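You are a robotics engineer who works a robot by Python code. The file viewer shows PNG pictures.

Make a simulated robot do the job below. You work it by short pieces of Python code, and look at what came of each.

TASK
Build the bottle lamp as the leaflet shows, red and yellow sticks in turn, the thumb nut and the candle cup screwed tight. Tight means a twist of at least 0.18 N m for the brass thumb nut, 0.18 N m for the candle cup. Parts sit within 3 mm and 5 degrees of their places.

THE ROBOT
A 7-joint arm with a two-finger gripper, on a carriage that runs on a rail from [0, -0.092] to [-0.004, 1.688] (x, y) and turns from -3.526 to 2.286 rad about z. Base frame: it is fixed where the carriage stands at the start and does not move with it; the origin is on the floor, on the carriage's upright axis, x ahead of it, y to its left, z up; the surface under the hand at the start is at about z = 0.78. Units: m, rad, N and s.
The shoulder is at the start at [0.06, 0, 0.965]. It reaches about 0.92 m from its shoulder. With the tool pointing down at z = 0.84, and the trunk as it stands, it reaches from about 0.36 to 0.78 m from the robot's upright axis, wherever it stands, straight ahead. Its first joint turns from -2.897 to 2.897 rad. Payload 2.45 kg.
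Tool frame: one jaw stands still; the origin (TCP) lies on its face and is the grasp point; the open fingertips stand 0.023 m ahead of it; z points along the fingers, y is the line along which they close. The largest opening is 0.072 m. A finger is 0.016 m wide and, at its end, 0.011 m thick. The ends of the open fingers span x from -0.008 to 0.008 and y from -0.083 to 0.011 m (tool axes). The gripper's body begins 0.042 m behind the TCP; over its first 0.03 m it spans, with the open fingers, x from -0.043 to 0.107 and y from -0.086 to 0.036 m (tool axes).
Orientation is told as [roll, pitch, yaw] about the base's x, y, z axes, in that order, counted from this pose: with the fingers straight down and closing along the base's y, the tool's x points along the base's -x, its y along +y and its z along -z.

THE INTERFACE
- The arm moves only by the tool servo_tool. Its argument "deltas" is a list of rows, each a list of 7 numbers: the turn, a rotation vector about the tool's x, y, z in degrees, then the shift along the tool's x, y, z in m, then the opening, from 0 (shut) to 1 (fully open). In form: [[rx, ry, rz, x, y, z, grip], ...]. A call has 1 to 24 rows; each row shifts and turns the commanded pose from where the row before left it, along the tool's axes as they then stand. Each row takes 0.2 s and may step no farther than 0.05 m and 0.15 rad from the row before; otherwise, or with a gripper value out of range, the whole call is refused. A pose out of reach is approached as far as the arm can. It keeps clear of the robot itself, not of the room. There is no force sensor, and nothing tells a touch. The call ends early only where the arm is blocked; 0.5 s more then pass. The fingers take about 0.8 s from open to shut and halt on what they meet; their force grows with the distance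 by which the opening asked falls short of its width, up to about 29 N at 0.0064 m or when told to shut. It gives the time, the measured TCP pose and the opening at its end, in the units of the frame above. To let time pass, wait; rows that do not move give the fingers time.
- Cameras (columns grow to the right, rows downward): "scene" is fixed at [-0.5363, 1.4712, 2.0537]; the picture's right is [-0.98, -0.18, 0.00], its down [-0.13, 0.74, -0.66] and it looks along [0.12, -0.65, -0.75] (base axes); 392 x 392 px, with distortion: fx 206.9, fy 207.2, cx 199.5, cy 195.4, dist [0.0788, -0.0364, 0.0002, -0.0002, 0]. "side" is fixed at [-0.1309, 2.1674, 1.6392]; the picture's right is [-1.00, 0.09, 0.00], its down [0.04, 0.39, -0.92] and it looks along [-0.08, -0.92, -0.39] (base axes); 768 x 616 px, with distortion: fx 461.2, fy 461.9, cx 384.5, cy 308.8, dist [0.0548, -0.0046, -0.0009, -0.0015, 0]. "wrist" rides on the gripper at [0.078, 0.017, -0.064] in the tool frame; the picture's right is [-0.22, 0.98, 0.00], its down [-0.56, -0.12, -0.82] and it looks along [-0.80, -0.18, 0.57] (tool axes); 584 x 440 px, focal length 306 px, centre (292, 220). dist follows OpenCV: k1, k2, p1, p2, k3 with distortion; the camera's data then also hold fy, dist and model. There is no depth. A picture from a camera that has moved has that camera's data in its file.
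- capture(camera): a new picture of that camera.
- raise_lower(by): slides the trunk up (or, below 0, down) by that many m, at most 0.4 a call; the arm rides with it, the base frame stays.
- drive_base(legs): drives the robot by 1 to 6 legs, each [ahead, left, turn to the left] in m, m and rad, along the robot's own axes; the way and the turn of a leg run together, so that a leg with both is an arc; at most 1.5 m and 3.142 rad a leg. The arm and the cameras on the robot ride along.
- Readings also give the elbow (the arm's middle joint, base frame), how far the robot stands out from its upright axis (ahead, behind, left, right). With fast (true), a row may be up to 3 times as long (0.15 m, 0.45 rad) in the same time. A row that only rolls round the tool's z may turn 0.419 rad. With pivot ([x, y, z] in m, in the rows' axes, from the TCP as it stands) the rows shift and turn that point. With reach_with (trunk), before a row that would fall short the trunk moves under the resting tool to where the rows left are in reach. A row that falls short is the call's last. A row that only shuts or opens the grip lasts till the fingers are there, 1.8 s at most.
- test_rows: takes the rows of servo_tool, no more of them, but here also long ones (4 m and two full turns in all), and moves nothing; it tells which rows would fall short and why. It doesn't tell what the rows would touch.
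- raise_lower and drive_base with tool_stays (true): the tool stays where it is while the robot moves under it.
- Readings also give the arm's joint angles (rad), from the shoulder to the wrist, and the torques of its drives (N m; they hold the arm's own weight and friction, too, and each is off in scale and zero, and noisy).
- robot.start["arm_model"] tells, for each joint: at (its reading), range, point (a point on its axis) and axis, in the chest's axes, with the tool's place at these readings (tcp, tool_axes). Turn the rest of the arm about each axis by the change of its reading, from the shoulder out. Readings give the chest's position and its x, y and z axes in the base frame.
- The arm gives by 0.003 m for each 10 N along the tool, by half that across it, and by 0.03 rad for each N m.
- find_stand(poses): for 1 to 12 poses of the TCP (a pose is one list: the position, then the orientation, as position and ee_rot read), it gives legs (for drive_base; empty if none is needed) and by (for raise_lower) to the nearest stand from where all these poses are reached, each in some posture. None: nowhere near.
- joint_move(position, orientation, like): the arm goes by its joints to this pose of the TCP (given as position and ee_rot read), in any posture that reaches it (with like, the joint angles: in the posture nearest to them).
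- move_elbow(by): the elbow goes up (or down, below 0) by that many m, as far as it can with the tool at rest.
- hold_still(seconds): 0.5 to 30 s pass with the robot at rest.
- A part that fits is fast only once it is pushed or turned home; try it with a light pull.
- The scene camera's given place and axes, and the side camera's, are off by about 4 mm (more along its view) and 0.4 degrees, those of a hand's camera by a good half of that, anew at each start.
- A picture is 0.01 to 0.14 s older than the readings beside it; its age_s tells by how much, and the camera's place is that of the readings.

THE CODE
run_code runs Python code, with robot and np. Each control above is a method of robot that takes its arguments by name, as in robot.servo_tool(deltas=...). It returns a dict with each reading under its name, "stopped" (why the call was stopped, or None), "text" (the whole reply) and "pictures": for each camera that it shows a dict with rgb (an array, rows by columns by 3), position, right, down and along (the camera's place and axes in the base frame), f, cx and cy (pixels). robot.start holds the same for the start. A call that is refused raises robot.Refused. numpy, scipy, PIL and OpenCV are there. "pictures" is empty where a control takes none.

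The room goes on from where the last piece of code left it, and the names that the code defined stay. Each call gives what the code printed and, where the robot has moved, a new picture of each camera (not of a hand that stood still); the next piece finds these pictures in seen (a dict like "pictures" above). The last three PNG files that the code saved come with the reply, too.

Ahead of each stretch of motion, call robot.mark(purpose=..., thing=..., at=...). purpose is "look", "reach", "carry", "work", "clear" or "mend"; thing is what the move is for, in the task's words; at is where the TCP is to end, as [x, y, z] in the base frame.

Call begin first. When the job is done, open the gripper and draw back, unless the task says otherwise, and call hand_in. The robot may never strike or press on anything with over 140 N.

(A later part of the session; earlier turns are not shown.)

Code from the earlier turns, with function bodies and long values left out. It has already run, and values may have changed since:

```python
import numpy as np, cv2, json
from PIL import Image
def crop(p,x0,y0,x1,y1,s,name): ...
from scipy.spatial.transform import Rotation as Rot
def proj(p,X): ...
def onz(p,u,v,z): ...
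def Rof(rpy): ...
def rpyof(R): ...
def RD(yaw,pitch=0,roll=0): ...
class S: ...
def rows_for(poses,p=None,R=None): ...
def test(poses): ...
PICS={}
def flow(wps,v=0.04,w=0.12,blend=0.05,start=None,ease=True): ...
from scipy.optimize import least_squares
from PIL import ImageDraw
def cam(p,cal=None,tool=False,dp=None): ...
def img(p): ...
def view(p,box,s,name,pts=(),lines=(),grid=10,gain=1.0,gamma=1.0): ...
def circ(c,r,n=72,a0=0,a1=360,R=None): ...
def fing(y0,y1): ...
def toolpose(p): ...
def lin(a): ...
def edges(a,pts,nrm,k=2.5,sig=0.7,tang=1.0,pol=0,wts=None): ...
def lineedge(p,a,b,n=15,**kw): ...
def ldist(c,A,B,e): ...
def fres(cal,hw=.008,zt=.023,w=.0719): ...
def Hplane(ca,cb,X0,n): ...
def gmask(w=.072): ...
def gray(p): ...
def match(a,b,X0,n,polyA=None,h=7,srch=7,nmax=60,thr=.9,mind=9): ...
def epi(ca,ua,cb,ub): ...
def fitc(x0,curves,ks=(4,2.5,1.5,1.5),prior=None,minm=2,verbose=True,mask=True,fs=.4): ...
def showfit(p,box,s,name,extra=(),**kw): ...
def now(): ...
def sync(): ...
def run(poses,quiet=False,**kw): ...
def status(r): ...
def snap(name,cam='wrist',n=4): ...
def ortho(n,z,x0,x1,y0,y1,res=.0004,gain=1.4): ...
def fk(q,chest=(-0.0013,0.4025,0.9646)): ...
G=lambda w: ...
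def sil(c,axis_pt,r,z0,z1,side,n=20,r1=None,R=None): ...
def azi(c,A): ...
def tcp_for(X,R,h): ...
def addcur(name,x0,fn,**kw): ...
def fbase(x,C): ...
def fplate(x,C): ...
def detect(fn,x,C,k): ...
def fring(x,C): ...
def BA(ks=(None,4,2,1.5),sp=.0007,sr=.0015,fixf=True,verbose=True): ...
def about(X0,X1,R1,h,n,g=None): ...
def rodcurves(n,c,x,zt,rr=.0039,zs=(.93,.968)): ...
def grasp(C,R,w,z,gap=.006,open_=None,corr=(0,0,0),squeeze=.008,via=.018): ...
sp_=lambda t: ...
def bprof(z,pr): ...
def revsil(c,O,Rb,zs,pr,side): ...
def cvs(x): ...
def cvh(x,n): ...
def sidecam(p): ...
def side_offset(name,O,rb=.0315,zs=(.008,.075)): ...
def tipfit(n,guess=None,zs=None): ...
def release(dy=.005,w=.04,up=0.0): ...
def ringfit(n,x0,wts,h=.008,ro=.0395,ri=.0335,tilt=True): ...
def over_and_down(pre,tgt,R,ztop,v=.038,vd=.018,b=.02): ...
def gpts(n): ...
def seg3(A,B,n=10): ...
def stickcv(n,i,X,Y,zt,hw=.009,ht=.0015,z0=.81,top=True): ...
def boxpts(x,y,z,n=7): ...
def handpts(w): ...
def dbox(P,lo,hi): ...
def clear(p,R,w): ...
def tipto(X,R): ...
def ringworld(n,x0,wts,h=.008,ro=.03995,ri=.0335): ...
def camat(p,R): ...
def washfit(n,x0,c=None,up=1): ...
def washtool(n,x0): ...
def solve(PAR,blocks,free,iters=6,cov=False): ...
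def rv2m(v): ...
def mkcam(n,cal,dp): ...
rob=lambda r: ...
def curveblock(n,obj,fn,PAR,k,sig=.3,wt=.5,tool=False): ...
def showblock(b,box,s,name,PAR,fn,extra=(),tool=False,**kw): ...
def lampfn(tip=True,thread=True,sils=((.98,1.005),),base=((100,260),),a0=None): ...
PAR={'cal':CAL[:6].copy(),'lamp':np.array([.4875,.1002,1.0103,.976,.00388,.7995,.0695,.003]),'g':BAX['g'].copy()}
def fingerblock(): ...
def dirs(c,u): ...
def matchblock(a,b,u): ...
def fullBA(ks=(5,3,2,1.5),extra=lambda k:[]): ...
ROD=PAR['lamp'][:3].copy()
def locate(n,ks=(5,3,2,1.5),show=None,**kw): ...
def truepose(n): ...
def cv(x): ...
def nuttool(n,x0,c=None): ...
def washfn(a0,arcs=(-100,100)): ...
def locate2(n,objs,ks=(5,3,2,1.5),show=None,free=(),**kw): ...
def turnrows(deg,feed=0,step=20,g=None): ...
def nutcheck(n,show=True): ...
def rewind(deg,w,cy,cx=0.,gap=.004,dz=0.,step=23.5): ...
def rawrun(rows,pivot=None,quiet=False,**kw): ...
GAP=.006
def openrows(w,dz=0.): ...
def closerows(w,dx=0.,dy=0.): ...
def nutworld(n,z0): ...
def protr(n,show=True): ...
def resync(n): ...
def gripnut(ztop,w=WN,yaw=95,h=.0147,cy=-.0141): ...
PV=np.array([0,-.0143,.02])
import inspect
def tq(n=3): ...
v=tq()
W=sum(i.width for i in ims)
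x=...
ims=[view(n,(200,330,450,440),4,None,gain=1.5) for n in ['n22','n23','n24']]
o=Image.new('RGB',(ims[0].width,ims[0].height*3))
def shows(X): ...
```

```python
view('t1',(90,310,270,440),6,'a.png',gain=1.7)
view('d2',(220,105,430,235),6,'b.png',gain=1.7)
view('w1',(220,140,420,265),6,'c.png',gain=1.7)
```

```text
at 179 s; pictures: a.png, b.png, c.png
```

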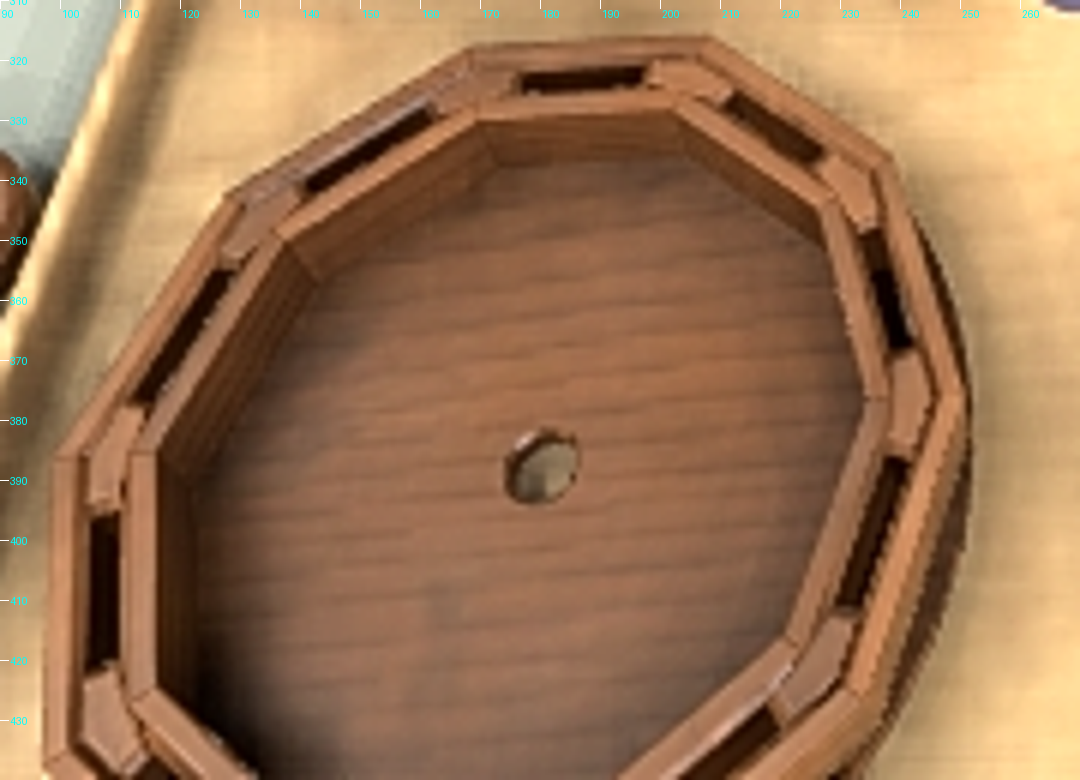

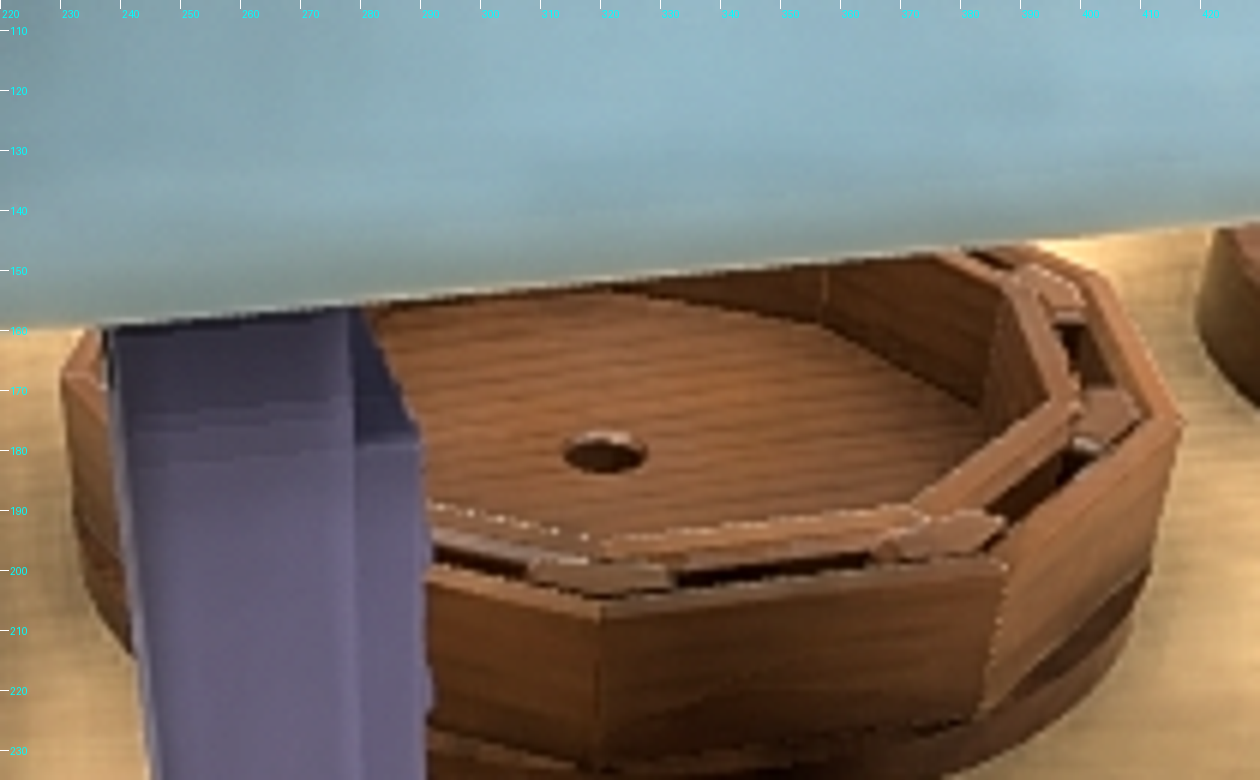

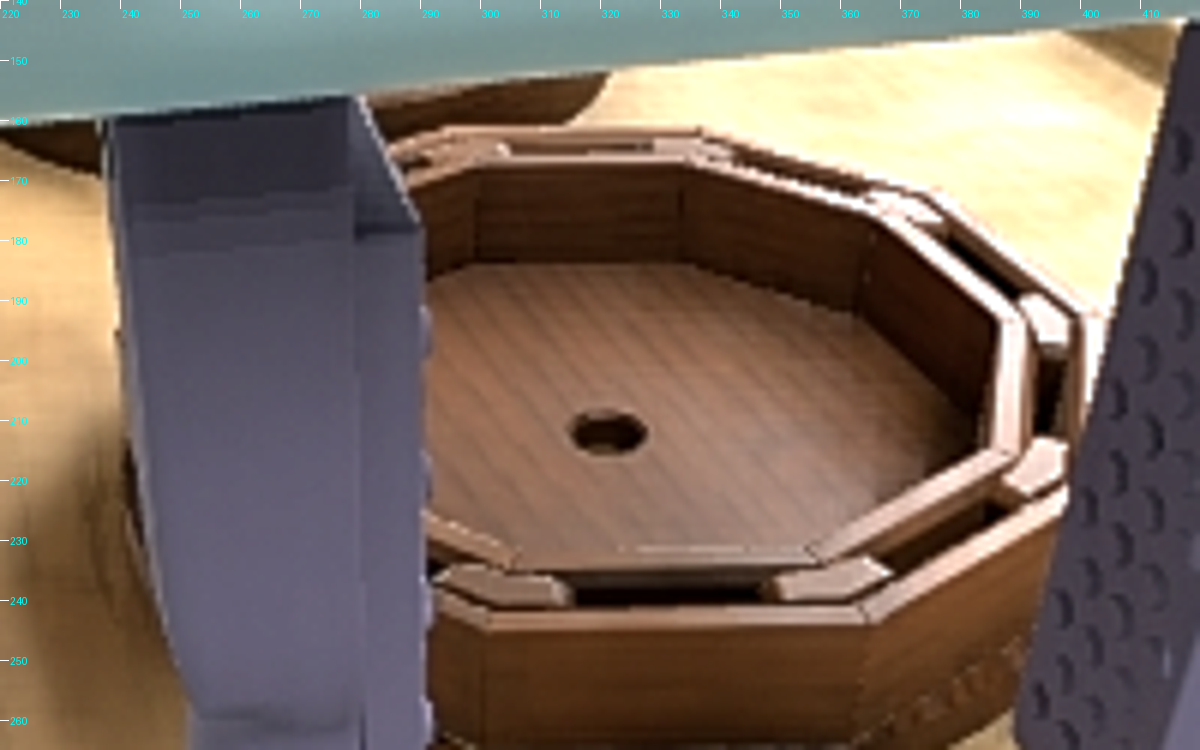

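```python
OBS={'t1':dict(o=[(168.5,317.7),(208,316),(238,335),(250.5,376),(233,426),(128,342),(99,385.5),(97.5,437)],i=[(171,330),(202,328.7),(226,343.5),(234,376.5),(221.5,416.5),(137.5,350.5),(116,385),(116,425)],f=[(173,337.5),(143.5,356.5)],h=[(180.2,387.5)]),
'd2':dict(o=[(320,208),(388,199.5),(417,175),(403,150),(230,167)],i=[(319,194.5),(371,189),(395,171.5)],f=[(357,158.7),(383,173)],h=[(321,180.2)]),
'w1':dict(o=[(300.7,245),(364,244),(293.5,161),(337,161.3),(376,171)],i=[(299,167.7),(333.5,167.3),(365,175.5),(386,193),(385,215),(355,231.5),(306.5,232)],f=[(299,183.8),(333,183.7),(362,191.7)],h=[(321.5,212)])}
def deca(c,psi,a,z):
    t=psi+np.radians(18+36*np.arange(10)); r=a/np.cos(np.radians(18)); return np.stack([c[0]+r*np.cos(t),c[1]+r*np.sin(t),np.full(10,z)],1)
def res(x):
    cx,cy,psi,zt,ao,ai,zf=x; out=[]
    for n,o in OBS.items():
        c=cam(n)
        for k,P in dict(o=deca(x,psi,ao,zt),i=deca(x,psi,ai,zt),f=deca(x,psi,ai,zf),h=np.array([[cx,cy,zf]])).items():
            uv=np.atleast_2d(proj(c,P))
            for q in o[k]:
                d=uv-q; out.append(d[np.argmin((d**2).sum(1))])
    return np.concatenate(out)
best=min((least_squares(res,[.548,.667,p0,.808,.058,.047,.791],x_scale=1e-3,loss='soft_l1') for p0 in np.radians([0,9,18,27])),key=lambda s:s.cost)
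print(best.x,np.degrees(best.x[2]),np.abs(best.fun).mean()); print(best.fun.reshape(-1,2).round(1).tolist())
DX=best.x
o=ortho('t1',DX[3],.548-.07,.548+.07,.667-.07,.667+.07,res=.00015,gain=1.8); Image.fromarray(o).save('a.png')
```

```text
[0.5465 0.6675 0.0054 0.8078 0.0574 0.0452 0.7922] 0.30662837504693824 0.41072700864932105
[[-0.6, 0.2], [-0.3, -0.2], [0.2, 0.7], [-0.6, -0.7], [0.4, 0.0], [-0.2, 0.1], [0.3, 0.2], [-0.2, 0.1], [-1.6, -0.3], [-0.3, -0.8], [0.0, 0.9], [0.4, -0.1], [-1.2, -0.9], [-0.0, -0.7], [-0.1, -0.5], [-0.2, -1.2], [0.3, 0.1], [-0.7, 0.8], [-0.1, -0.3], [-0.1, -0.3], [0.0, -0.1], [0.2, 0.2], [1.6, 1.1], [-0.0, 0.3], [1.4, 0.3], [0.1, 0.0], [0.2, -0.1], [0.0, -0.0], [0.8, 0.1], [-0.4, -0.5], [0.1, -0.2], [0.7, -0.3], [0.7, 0.7], [-0.9, -0.1], [0.0, 0.8], [0.4, -0.0], [0.1, -0.1], [0.6, 0.7], [0.3, 0.4], [-0.6, -0.2], [-1.2, -0.4], [-0.2, -0.1], [0.1, 0.0], [-0.8, -0.3], [1.1, 1.1], [-0.5, -0.1]]
at 179 s; pictures: a.png
```

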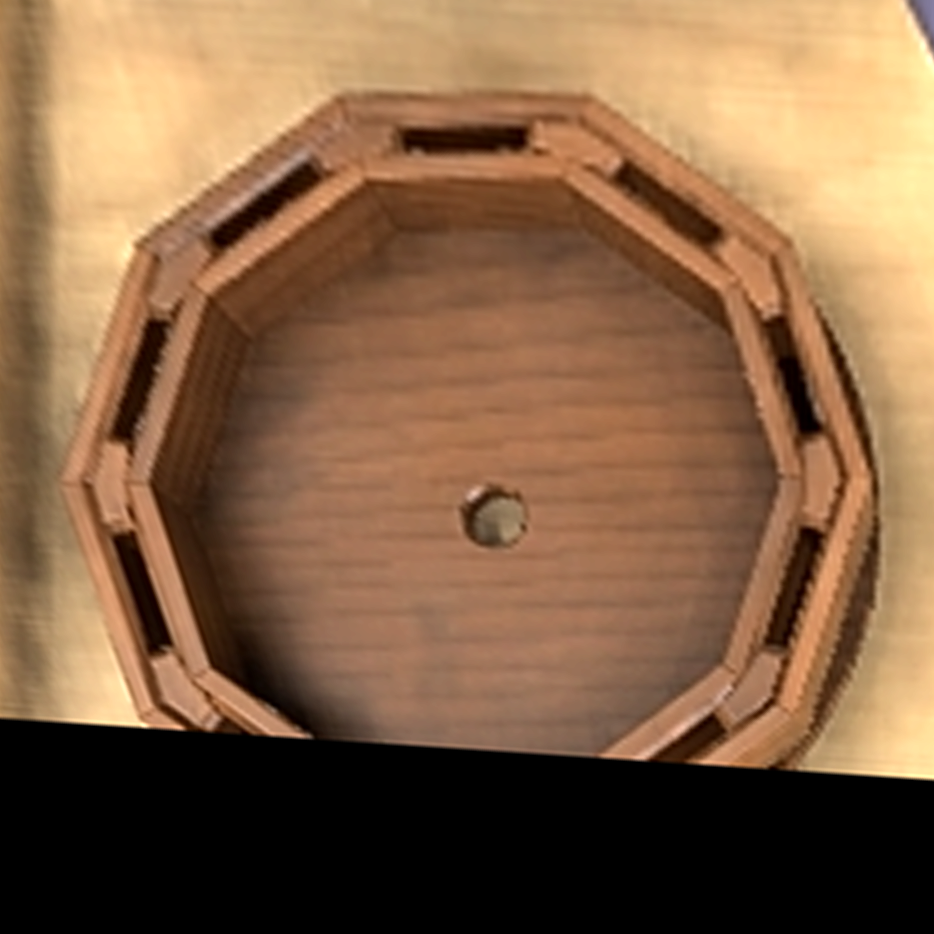

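```python
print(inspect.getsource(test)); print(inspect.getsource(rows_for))
WD=DX[4]-DX[5]
def dishgrasp(x,k):
    th=x[2]+np.radians(36*k); R=RD(np.degrees(th)-90); C=np.array([x[0],x[1],0])+np.array([np.cos(th),np.sin(th),0])*(x[4]+x[5])/2
    return C,R
C,Rg=dishgrasp(DX,2)
hov=np.array([C[0],C[1],0.852])+Rg@[0,WD/2+GAP,0]
print(hov,clear(hov-[0,0,.035],Rg,.026))
p1=S.p+S.R@[0,GAP,0]
pre=[(S.p.copy(),S.R,G(.033)),(p1,S.R,G(.041))]
ps=pre+flow([dict(p=p1+[0,0,.05],b=.015),dict(p=[.52,.40,1.03],R=RD(-100),g=G(.03),b=.1),dict(p=hov+[0,-.02,.09],R=RD(-28),g=G(.026),b=.05),dict(p=hov,R=Rg)],v=.042,w=.14,start=pre[-1])
print(len(ps)); 
for p,R,g in ps: print(p.round(3),np.degrees(rpyof(R)).round(0),round(g*.072,3),clear(p,R,g*.072))
test(ps)
```

```text
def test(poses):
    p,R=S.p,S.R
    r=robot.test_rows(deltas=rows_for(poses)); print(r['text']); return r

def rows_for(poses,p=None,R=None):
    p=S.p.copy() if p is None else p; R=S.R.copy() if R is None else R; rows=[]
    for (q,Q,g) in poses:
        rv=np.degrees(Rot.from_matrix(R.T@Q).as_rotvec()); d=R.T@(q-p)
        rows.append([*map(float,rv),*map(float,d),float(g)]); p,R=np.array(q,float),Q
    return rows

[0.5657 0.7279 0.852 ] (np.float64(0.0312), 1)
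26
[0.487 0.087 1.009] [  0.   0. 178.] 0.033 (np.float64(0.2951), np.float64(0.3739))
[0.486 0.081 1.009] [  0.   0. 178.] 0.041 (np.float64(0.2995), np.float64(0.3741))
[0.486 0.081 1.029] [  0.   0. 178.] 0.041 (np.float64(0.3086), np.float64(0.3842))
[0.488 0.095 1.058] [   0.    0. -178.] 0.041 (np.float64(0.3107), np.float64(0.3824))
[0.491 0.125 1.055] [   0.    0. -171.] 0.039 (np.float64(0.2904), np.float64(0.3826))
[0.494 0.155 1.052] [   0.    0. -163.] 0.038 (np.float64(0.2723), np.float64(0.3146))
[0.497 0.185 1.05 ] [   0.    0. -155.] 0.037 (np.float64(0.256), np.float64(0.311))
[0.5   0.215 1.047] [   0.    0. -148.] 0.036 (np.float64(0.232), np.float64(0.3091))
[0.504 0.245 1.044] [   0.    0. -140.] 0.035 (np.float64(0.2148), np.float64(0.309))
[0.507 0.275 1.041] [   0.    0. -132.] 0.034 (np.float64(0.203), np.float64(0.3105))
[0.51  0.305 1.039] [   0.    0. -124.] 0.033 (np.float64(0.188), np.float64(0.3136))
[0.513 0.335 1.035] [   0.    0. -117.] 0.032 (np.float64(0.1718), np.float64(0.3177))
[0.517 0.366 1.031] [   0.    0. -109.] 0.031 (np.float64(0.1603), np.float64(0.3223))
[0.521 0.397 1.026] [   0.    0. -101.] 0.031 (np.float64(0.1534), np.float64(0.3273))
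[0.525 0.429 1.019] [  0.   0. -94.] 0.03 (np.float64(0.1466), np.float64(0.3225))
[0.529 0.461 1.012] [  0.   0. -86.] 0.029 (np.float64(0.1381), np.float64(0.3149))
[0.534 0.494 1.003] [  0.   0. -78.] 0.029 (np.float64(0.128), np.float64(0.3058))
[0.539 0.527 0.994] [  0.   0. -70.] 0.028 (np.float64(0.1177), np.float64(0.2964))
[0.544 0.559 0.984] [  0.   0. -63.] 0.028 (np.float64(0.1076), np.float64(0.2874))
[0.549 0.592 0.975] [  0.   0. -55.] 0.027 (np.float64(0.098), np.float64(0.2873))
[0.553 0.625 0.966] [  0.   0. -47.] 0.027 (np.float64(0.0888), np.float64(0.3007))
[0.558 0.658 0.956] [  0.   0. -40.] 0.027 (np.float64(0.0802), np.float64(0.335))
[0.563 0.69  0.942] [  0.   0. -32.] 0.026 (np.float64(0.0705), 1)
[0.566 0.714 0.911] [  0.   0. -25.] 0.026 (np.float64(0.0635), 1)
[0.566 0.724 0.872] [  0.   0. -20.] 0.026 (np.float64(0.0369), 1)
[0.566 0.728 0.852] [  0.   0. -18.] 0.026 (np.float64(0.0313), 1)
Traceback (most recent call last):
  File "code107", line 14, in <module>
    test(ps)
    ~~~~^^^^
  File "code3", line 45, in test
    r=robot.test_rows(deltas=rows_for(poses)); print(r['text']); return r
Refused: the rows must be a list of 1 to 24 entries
at 179 s; pictures: none, as the robot has not moved
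```

```python
robot.mark(purpose="clear",thing="brass thumb nut",at=[0.486,0.081,1.05])
run(pre,quiet=True)
ps=flow([dict(p=S.p+[0,0,.05],b=.015),dict(p=[.52,.40,1.03],R=RD(-100),g=G(.03),b=.1),dict(p=hov+[0,-.02,.09],R=RD(-28),g=G(.026),b=.05),dict(p=hov,R=Rg)],v=.042,w=.14)
print(len(ps)); test(ps)
robot.mark(purpose="reach",thing="wooden dish",at=[float(v) for v in hov-[0,0,.034]])
r=run(ps); snap('h1')
view('h1',(0,0,584,440),2,'a.png',gain=1.4,grid=50)
```

```text
24
every row is in reach
t 185.8 stop None p [0.5674 0.726  0.8523] rpy [  0.19   0.18 -17.92] w 0.0257 | err [ 1.7 -1.9  0.3] [ 0.24  0.11 -0.23] | vs accumulated [ 1.7 -1.9  0.3] [ 0.24  0.11 -0.23]
   q [-1.033, 1.014, -0.874, 1.414, 0.464, 1.295, -0.038] tau [0.41, -25.27, -5.69, -5.65, -0.19, 0.13, 0.04] chest z 0.9645
at 186 s; pictures: scene, wrist, side, a.png
```

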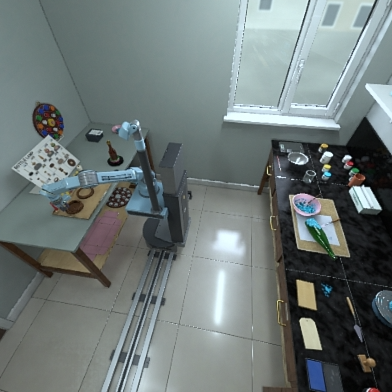

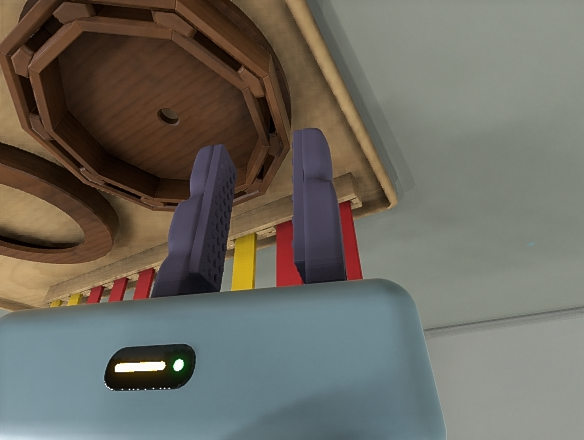

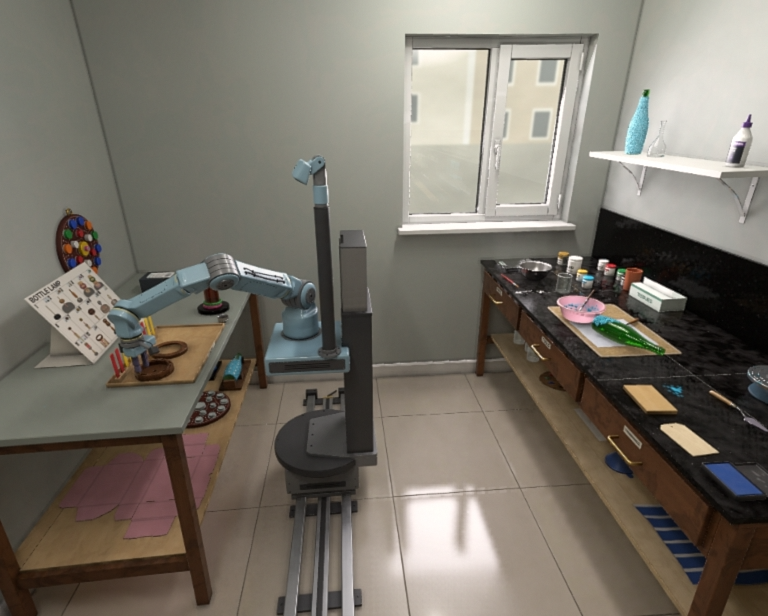

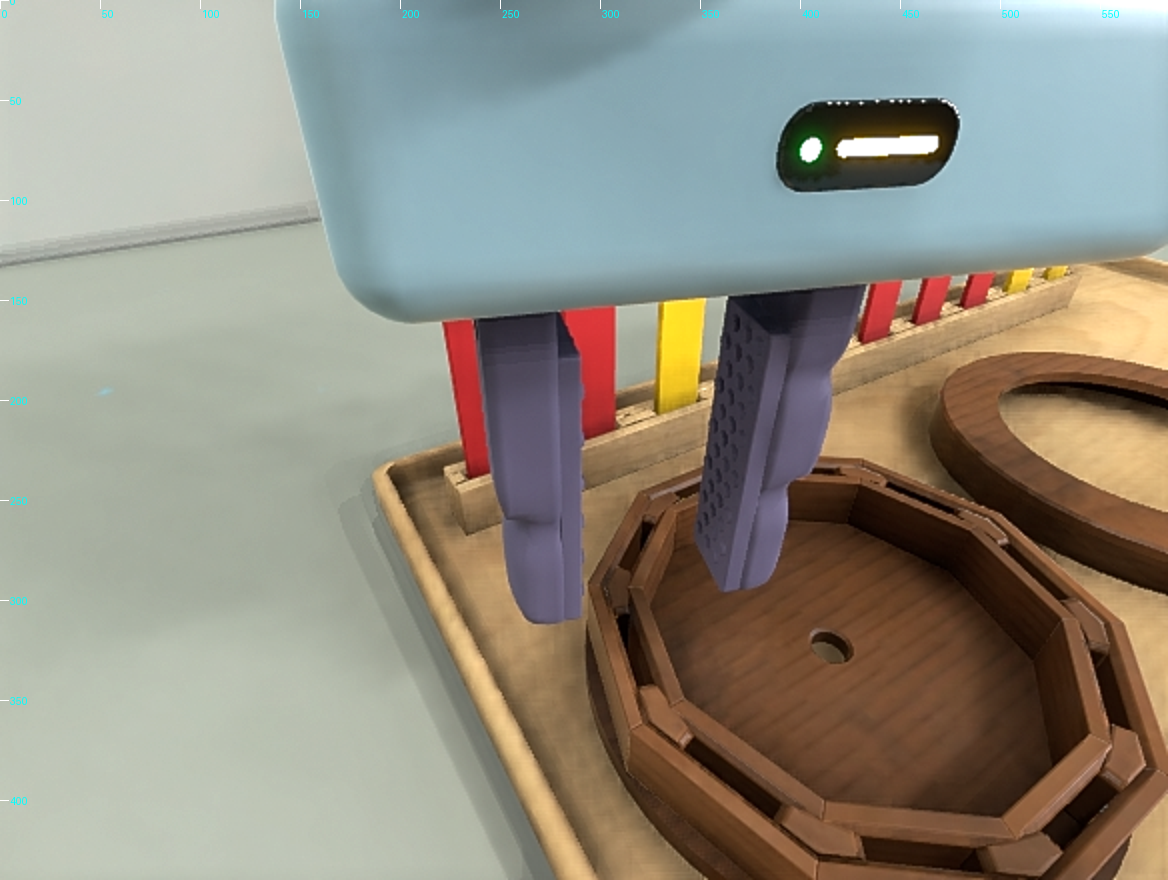

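```python
def dishR(x): return Rot.from_rotvec([x[3],x[4],0]).as_matrix()@Rot.from_rotvec([0,0,x[5]]).as_matrix()
T18=np.tan(np.radians(18))
def dface(x,k,a,dz,f0=-.8,f1=.8,n=7,R=None):
    R=dishR(x) if R is None else R
    th=np.radians(36*k); nn=np.array([np.cos(th),np.sin(th),0]); tt=np.array([-nn[1],nn[0],0])
    L=nn*a+np.linspace(f0,f1,n)[:,None]*tt*a*T18+[0,0,dz]
    return np.array(x[:3])+L@R.T
def dishcv(x,c,dims,R=None,floor=True,hole=True,skip=()):
    ao,ai,dep,rh=dims; out=[]; R=dishR(x) if R is None else R
    cl=R.T@(c['position']-x[:3])
    for k in range(10):
        if k in skip: continue
        th=np.radians(36*k); d=cl[0]*np.cos(th)+cl[1]*np.sin(th)
        out.append((dface(x,k,ao,0,R=R),dict(kmax=2.5)))
        out.append((dface(x,k,ai,0,R=R),dict(kmax=2.5)))
        if floor and d<ai-.03: out.append((dface(x,k,ai,-dep,R=R),dict(kmax=2.5)))
    if hole:
        a=np.degrees(np.arctan2(cl[1],cl[0])); out.append((circ(np.array(x[:3])+R@[0,0,-dep],rh,12,a-120,a+120,R=R),dict(kmax=2.5,tang=.4)))
    return out
names=['t1','d2','w1','h1','t2']
PAR['dish']=np.array([DX[0],DX[1],DX[3],0,0,DX[2],DX[4],DX[5],DX[3]-DX[6],.005]); 
for n in names: PAR[n]=PICS[n].get('dp',np.zeros(6)).copy()
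print({n:(PAR[n]*1000).round(2) for n in names}, PAR['cal'])
fn=lambda x,c:dishcv(x[:6],c,x[6:])
pr={n:PAR[n].copy() for n in names}
for k in (4,2.5,1.5,1.5):
    B=[curveblock(n,'dish',fn,PAR,k) for n in names]
    P_=[([n],(lambda d0:lambda d:(d-d0)/np.array([.0005,.0005,.0003,.0005,.0005,.0005]))(pr[n])) for n in names]+[(['dish'],lambda x:x[3:5]/.0005)]
    c_,sd=solve(PAR,B+P_,names+['dish'],iters=4)
    print(round(c_,1),(PAR['dish']*1000).round(2),(PAR['h1']*1000).round(2))
print(sd['dish']*1000,{n:((PAR[n]-pr[n])*1000).round(2) for n in names})
c=cam('h1',dp=PAR['h1']); view('h1',(285,220,584,440),4.5,'a.png',gain=1.8,lines=[proj(c,X) for X,o in fn(PAR['dish'],c)],pts=[e[ok] for e,nn,ok in B[3][1].obs])
view('h1',(285,220,584,440),4.5,'b.png',gain=2)
```

```text
{'t1': array([-0.28,  0.95,  0.18,  0.57,  0.06, -0.43]), 'd2': array([-0.11,  0.2 ,  0.15, -0.04, -0.01,  0.03]), 'w1': array([ 0.4 ,  0.17, -0.12,  0.07, -0.07,  0.28]), 'h1': array([0., 0., 0., 0., 0., 0.]), 't2': array([ 0.03, -1.57, -0.22, -0.2 ,  0.17, -0.14])} [ 0.0011 -0.0021 -0.0051 -0.0021  0.0033 -0.0054]
216.0 [546.36 667.27 807.8    0.12   0.11   4.05  57.7   45.18  16.02   4.68] [-0.3   0.63 -0.47  0.26  0.1  -0.02]
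173.1 [546.46 667.04 807.71   0.18   0.12   4.13  57.75  45.16  16.02   4.81] [-0.72  1.28 -0.33  0.15  0.02 -0.09]
124.2 [546.49 667.04 807.66   0.17   0.12   4.82  57.72  45.18  15.98   4.88] [-0.73  1.31 -0.33  0.16  0.02 -0.08]
127.6 [546.49 667.04 807.66   0.16   0.09   4.49  57.71  45.18  15.97   4.9 ] [-0.73  1.32 -0.33  0.17  0.04 -0.08]
[0.2749 0.2572 0.2512 0.4588 0.4648 2.5274 0.0959 0.0747 0.0818 0.1035] {'t1': array([ 0.41, -0.11, -0.3 , -0.13, -0.01, -0.03]), 'd2': array([-0.19, -0.43,  0.14, -0.07, -0.06, -0.05]), 'w1': array([ 0.52, -0.37, -0.06, -0.02, -0.03,  0.07]), 'h1': array([-0.73,  1.32, -0.33,  0.17,  0.04, -0.08]), 't2': array([ 0.06, -0.34,  0.58, -0.25, -0.3 , -0.03])}
at 186 s; pictures: a.png, b.png
```

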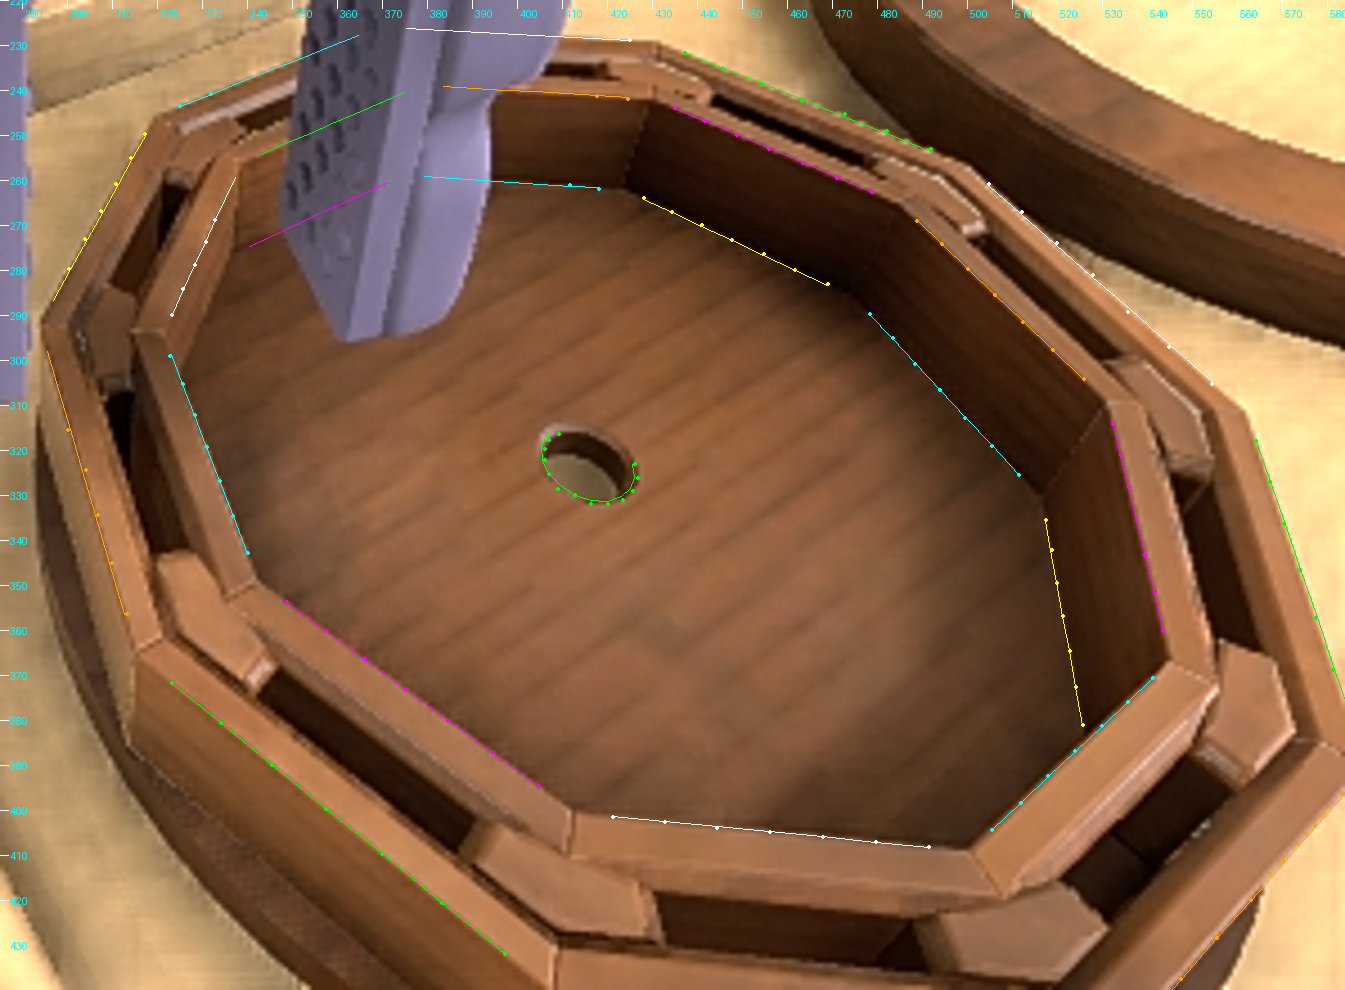

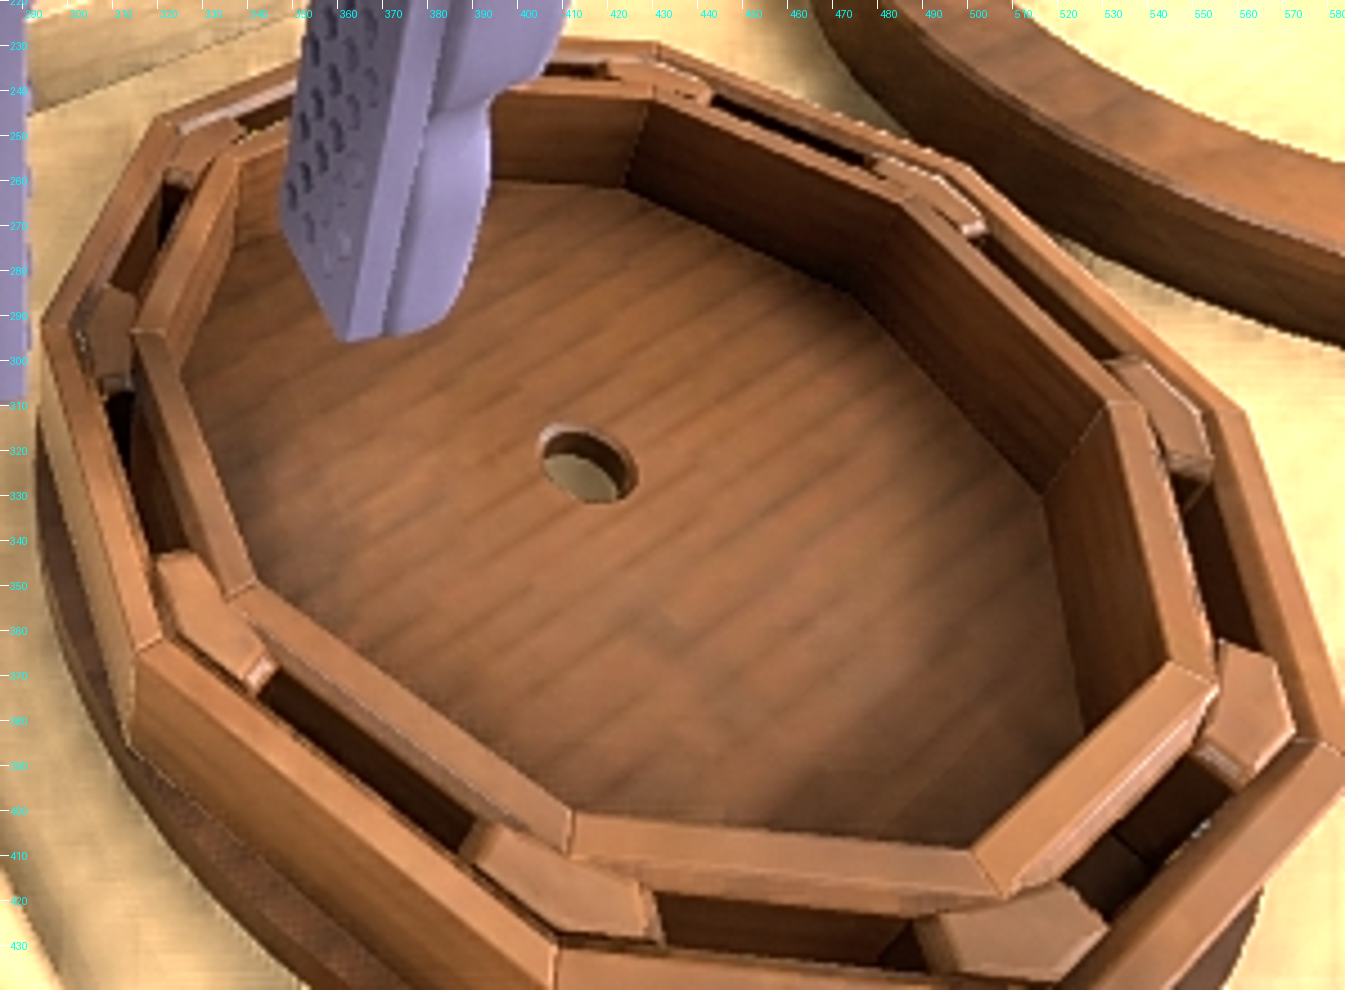

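```python
for n in names: PICS[n]['dp']=PAR[n].copy()
DISH=PAR['dish'][:6].copy(); DD=PAR['dish'][6:].copy()
def facepatch(n,x,k,dz=0,res=.00008,t=.022,a0=.042,a1=.061,gain=2.,c=None):
    R=dishR(x); th=np.radians(36*k); nn=np.array([np.cos(th),np.sin(th),0]); tt=np.array([-nn[1],nn[0],0])
    A,T=np.meshgrid(np.arange(a1,a0,-res),np.arange(-t,t,res),indexing='ij')
    P=x[:3]+(A.reshape(-1,1)*nn+T.reshape(-1,1)*tt+[0,0,dz])@R.T
    uv=proj(c or cam(n),P).reshape(*A.shape,2).astype(np.float32)-.5
    im=Image.fromarray(np.clip(cv2.remap(np.ascontiguousarray(img(n)),uv[...,0],uv[...,1],cv2.INTER_CUBIC)*gain,0,255).astype(np.uint8)); d=ImageDraw.Draw(im)
    for a in range(44,61,2): y=(a1-a/1000)/res; d.line([(0,y),(8,y)],fill='white'); d.text((10,y-5),str(a),fill='cyan')
    for s in range(-20,21,2): xx=(s/1000+t)/res; d.line([(xx,0),(xx,8)],fill='white'); d.text((xx-4,9),str(s),fill='cyan')
    return im
def sheet(ims,nc,name):
    w=max(i.width for i in ims);h=max(i.height for i in ims); o=Image.new('RGB',(w*nc,h*int(np.ceil(len(ims)/nc))))
    for k,i in enumerate(ims): o.paste(i,((k%nc)*w,(k//nc)*h))
    o.save(name)
sheet([facepatch('h1',DISH,k) for k in (2,3,4,5,6,7,8,1)],2,'a.png')
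print(np.round(cam('h1')['position']-DISH[:3],4))
```

```text
[-0.051   0.1     0.1141]
at 186 s; pictures: a.png
```

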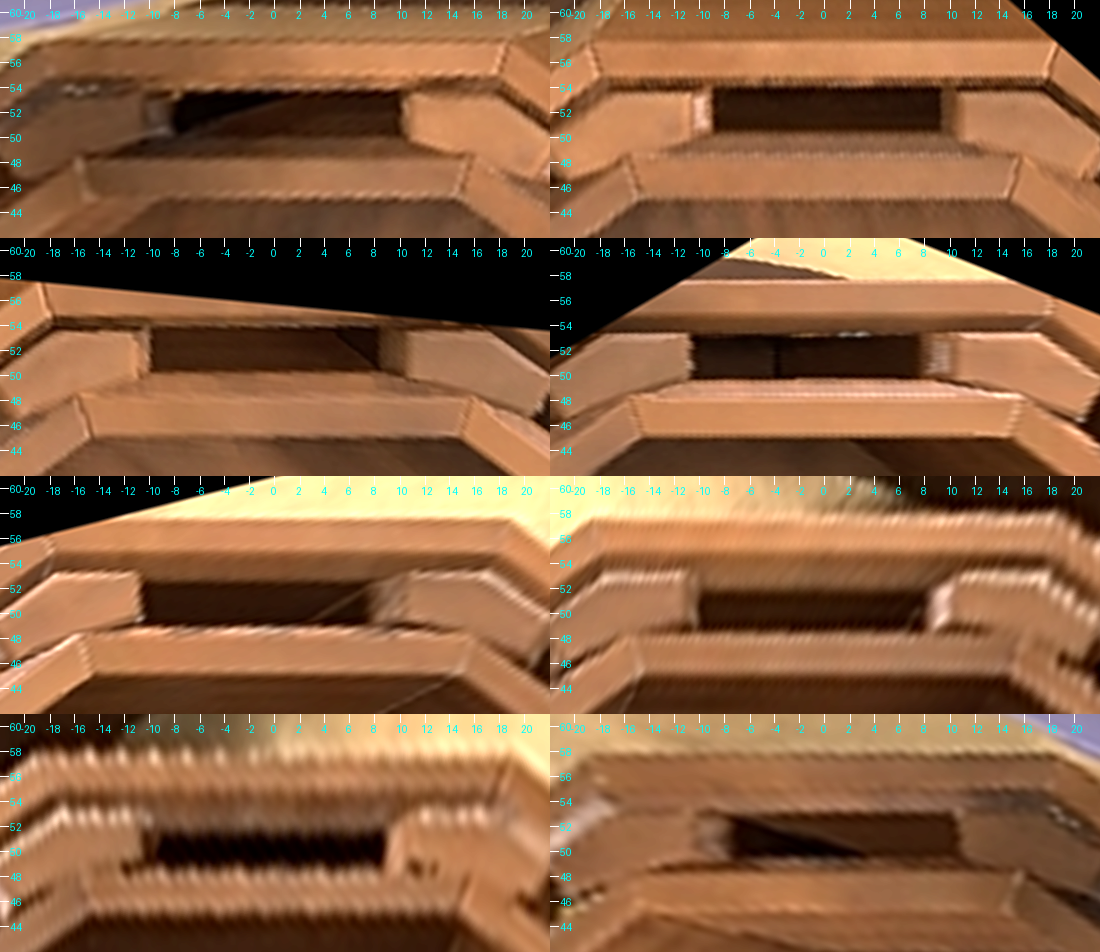

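```python
WD=DD[0]-DD[1]; DX2=[DISH[0],DISH[1],DISH[5],DISH[2],DD[0],DD[1]]
C,Rg=dishgrasp(DX2,2); tp,tR=truepose('h1'); corr=S.p-tp; corr[2]=0; print(corr)
zf=DISH[2]-DD[2]
ps=grasp(C,Rg,WD,zf+.0025+.023,open_=.026,corr=corr,via=.02)
r=run(ps); snap('h2')
def dishtool(n,x0,show=True,**kw):
    c=cam(n,tool=True); F=np.diag([-1,1,-1.]) # tool->upright frame
    c=dict(c,position=F@c['position'],right=F@c['right'],down=F@c['down'],along=F@c['along'])
    x=fitc(x0,lambda x:[(n,c,X,o) for X,o in dishcv(x,c,DD,**kw)],ks=(4,2.5,1.5,1.5),verbose=False)
    print('dish in upright tool frame',(x[:3]*1000).round(2),np.degrees(x[3:]).round(2),'n',sum(o[2].sum() for o in fitc.obs))
    if show: showfit(n,(285,180,584,440),4,'a.png',gain=1.8)
    return x
xt=dishtool('h2',[0,-DD[0]+.0005,-.0095,0,0,np.radians(18)])
```

```text
[-0.0009  0.0006  0.    ]
t 187.7 stop None p [0.5643 0.7206 0.8162] rpy [  0.2    0.25 -17.99] w 0.012 | err [ 1.  -2.6 -1. ] [ 0.27  0.18 -0.25] | vs accumulated [ 1.  -2.6 -1. ] [ 0.27  0.18 -0.25]
   q [-1.023, 1.047, -0.841, 1.457, 0.527, 1.211, -0.047] tau [0.91, -25.37, -5.68, -5.68, -0.26, 0.12, -0.07] chest z 0.9644
dish in upright tool frame [  0.61 -57.13 -10.17] [-0.3  -0.15 18.19] n 115
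at 188 s; pictures: scene, wrist, side, a.png
```

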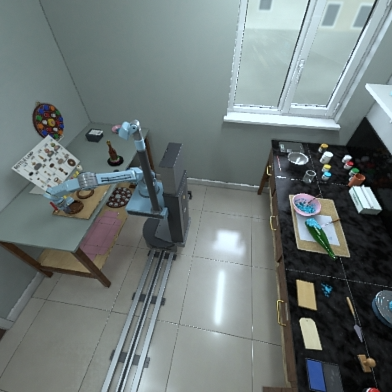

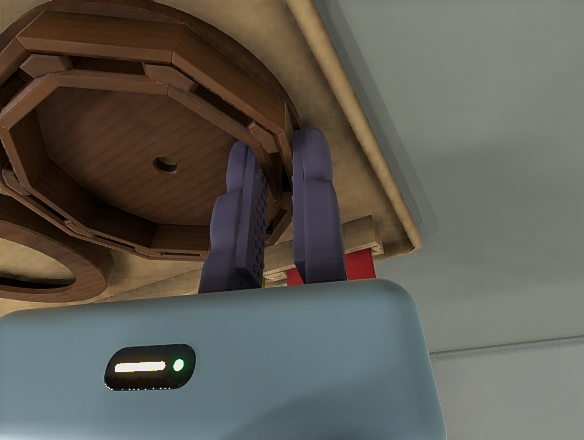

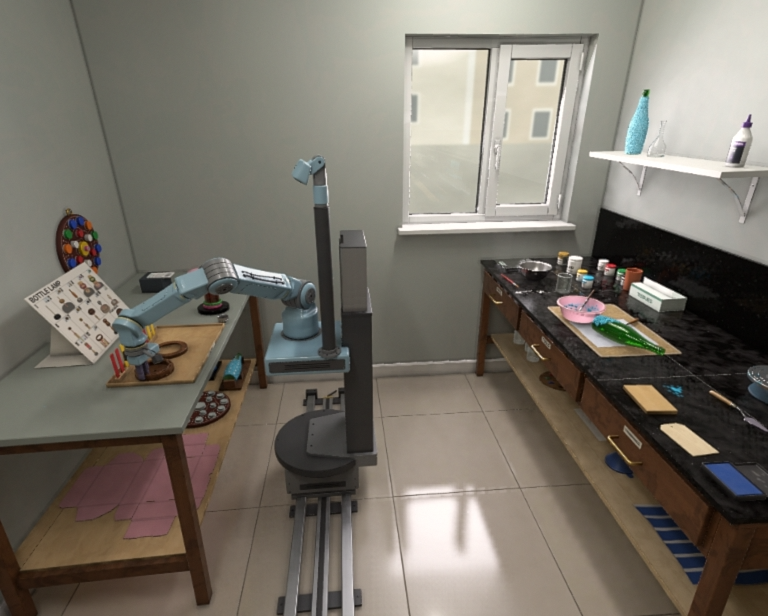

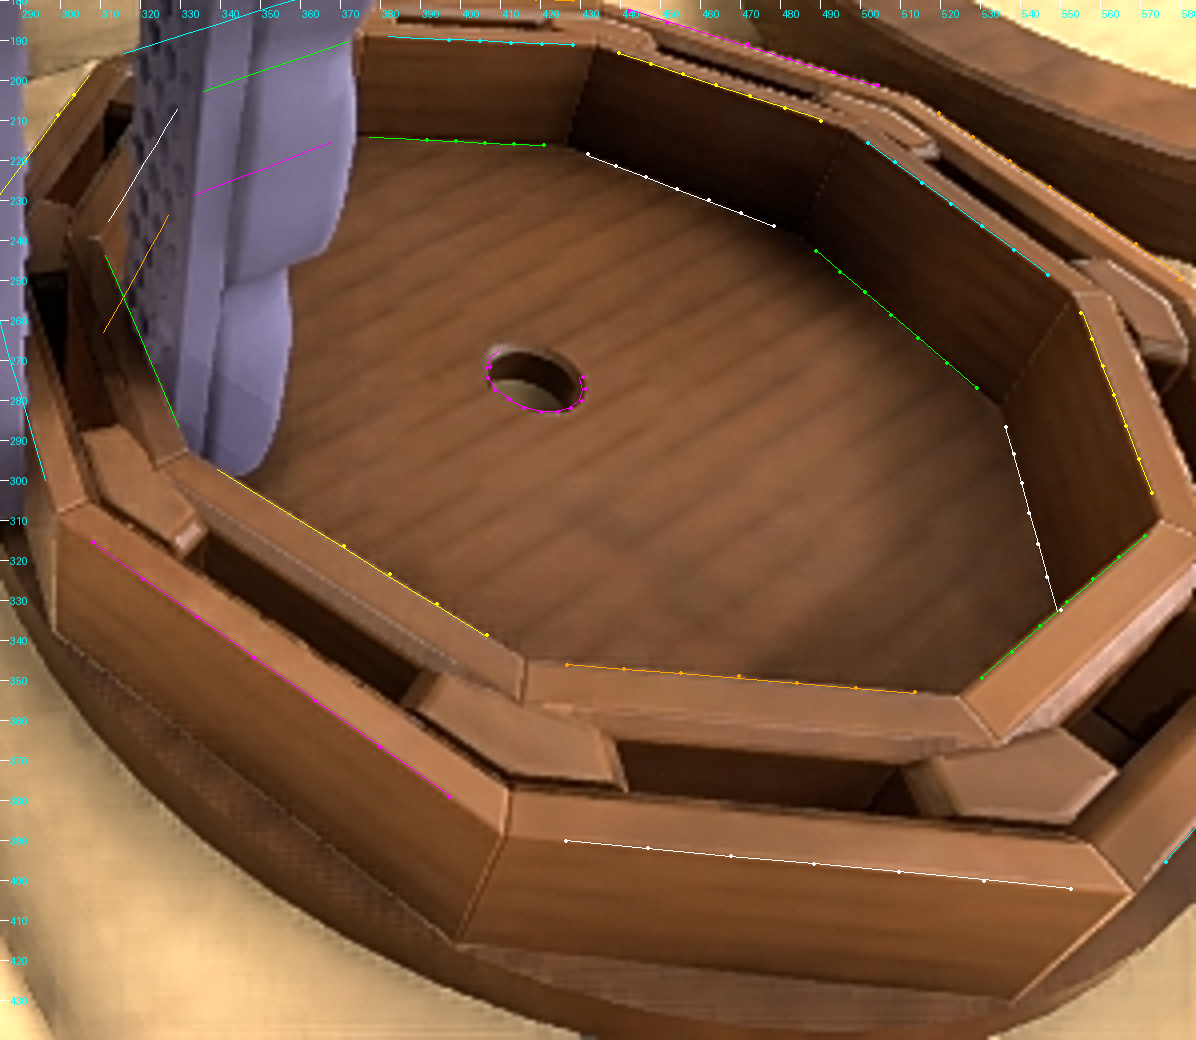

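```python
print(S.last['position'],S.last['ee_rot'],toolpose(PICS['h2'])[0],S.p)
print(fk(S.last['joint angles']))
F=np.diag([-1,1,-1.])
def held(x,dz): return F@(x[:3]+dishR(x)@[0,0,dz])
hb=held(xt,-.0217); print(hb)
RL=RD(-10); tgt=tcp_for([ROD[0],ROD[1],1.011+.007],RL,hb); print(tgt)
ps=over_and_down([dict(p=S.p+[0,0,.07],b=.04),dict(p=[.525,.50,1.02],R=RD(-14),b=.12),dict(p=[tgt[0]+.005,tgt[1]+.12,tgt[2]+.03],R=RL,b=.08)],tgt,RL,tgt[2]+.028,v=.04,b=.02)
print(len(ps))
for p,R,g in ps: print(p.round(3),(p+R@hb).round(3),clear(p,R,.012))
test(ps)
```

```text
[0.5632, 0.7213, 0.818] [0.002, 0.003, -0.311] [0.5643 0.7206 0.8162] [0.5633 0.7232 0.8172]
(array([0.5633, 0.722 , 0.8179]), array([[-0.9518,  0.3066, -0.003 ],
       [ 0.3066,  0.9518,  0.0056],
       [ 0.0046,  0.0044, -1.    ]]), array([[ 0.3195, -0.0764, -0.2683, -0.2029,  0.0039, -0.1472,  0.    ],
       [-0.5046, -0.1252,  0.3186, -0.3103,  0.1557,  0.0552, -0.    ],
       [ 0.    , -0.5356, -0.2289, -0.2021,  0.0009,  0.0008, -0.    ],
       [ 0.    , -0.8537,  0.451 , -0.3751,  0.8559,  0.3025, -0.003 ],
       [ 0.    ,  0.5208,  0.7392,  0.6655, -0.0188,  0.8137,  0.0056],
       [-1.    ,  0.    ,  0.5002, -0.6453, -0.5168, -0.4964, -1.    ]]), array([[0.0587, 0.4025, 0.7962],
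       [0.0587, 0.4025, 0.9646],
       [0.1136, 0.4925, 1.0255],
       [0.2728, 0.6986, 1.1455],
       [0.3751, 0.7251, 1.1134],
       [0.5638, 0.721 , 0.9995],
       [0.5636, 0.7214, 0.9295]]))
[-0.0007 -0.0572  0.0319]
[0.4963 0.1574 1.0499]
20
[0.563 0.723 0.836] [0.547 0.668 0.805] (np.float64(0.0321), 1)
[0.563 0.719 0.874] [0.546 0.664 0.843] (np.float64(0.041), 1)
[0.558 0.695 0.904] [0.542 0.64  0.872] (np.float64(0.0654), 1)
[0.553 0.662 0.923] [0.537 0.607 0.891] (np.float64(0.0784), np.float64(0.2962))
[0.547 0.63  0.943] [0.532 0.575 0.911] (np.float64(0.0884), np.float64(0.3017))
[0.542 0.597 0.962] [0.527 0.542 0.93 ] (np.float64(0.1016), np.float64(0.2897))
[0.536 0.564 0.981] [0.522 0.508 0.949] (np.float64(0.1161), np.float64(0.2973))
[0.531 0.529 0.998] [0.517 0.474 0.966] (np.float64(0.1308), np.float64(0.3105))
[0.526 0.495 1.014] [0.513 0.439 0.982] (np.float64(0.145), np.float64(0.3227))
[0.521 0.459 1.028] [0.509 0.403 0.996] (np.float64(0.1583), np.float64(0.3339))
[0.517 0.423 1.04 ] [0.505 0.367 1.008] (np.float64(0.1704), np.float64(0.344))
[0.513 0.386 1.051] [0.502 0.33  1.019] (np.float64(0.1812), np.float64(0.353))
[0.509 0.349 1.061] [0.498 0.293 1.029] (np.float64(0.1925), np.float64(0.3616))
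[0.505 0.312 1.069] [0.495 0.255 1.037] (np.float64(0.2086), np.float64(0.3692))
[0.502 0.274 1.076] [0.493 0.217 1.044] (np.float64(0.2282), np.float64(0.3751))
[0.5   0.235 1.079] [0.49  0.179 1.047] (np.float64(0.25), np.float64(0.3789))
[0.498 0.197 1.079] [0.489 0.14  1.047] (np.float64(0.2732), np.float64(0.3803))
[0.496 0.16  1.073] [0.487 0.103 1.041] (np.float64(0.2955), np.float64(0.3787))
[0.496 0.157 1.054] [0.487 0.101 1.022] (np.float64(0.2876), np.float64(0.3694))
[0.496 0.157 1.05 ] [0.487 0.101 1.018] (np.float64(0.2856), np.float64(0.3674))
every row is in reach
at 188 s; pictures: scene, wrist, side
```

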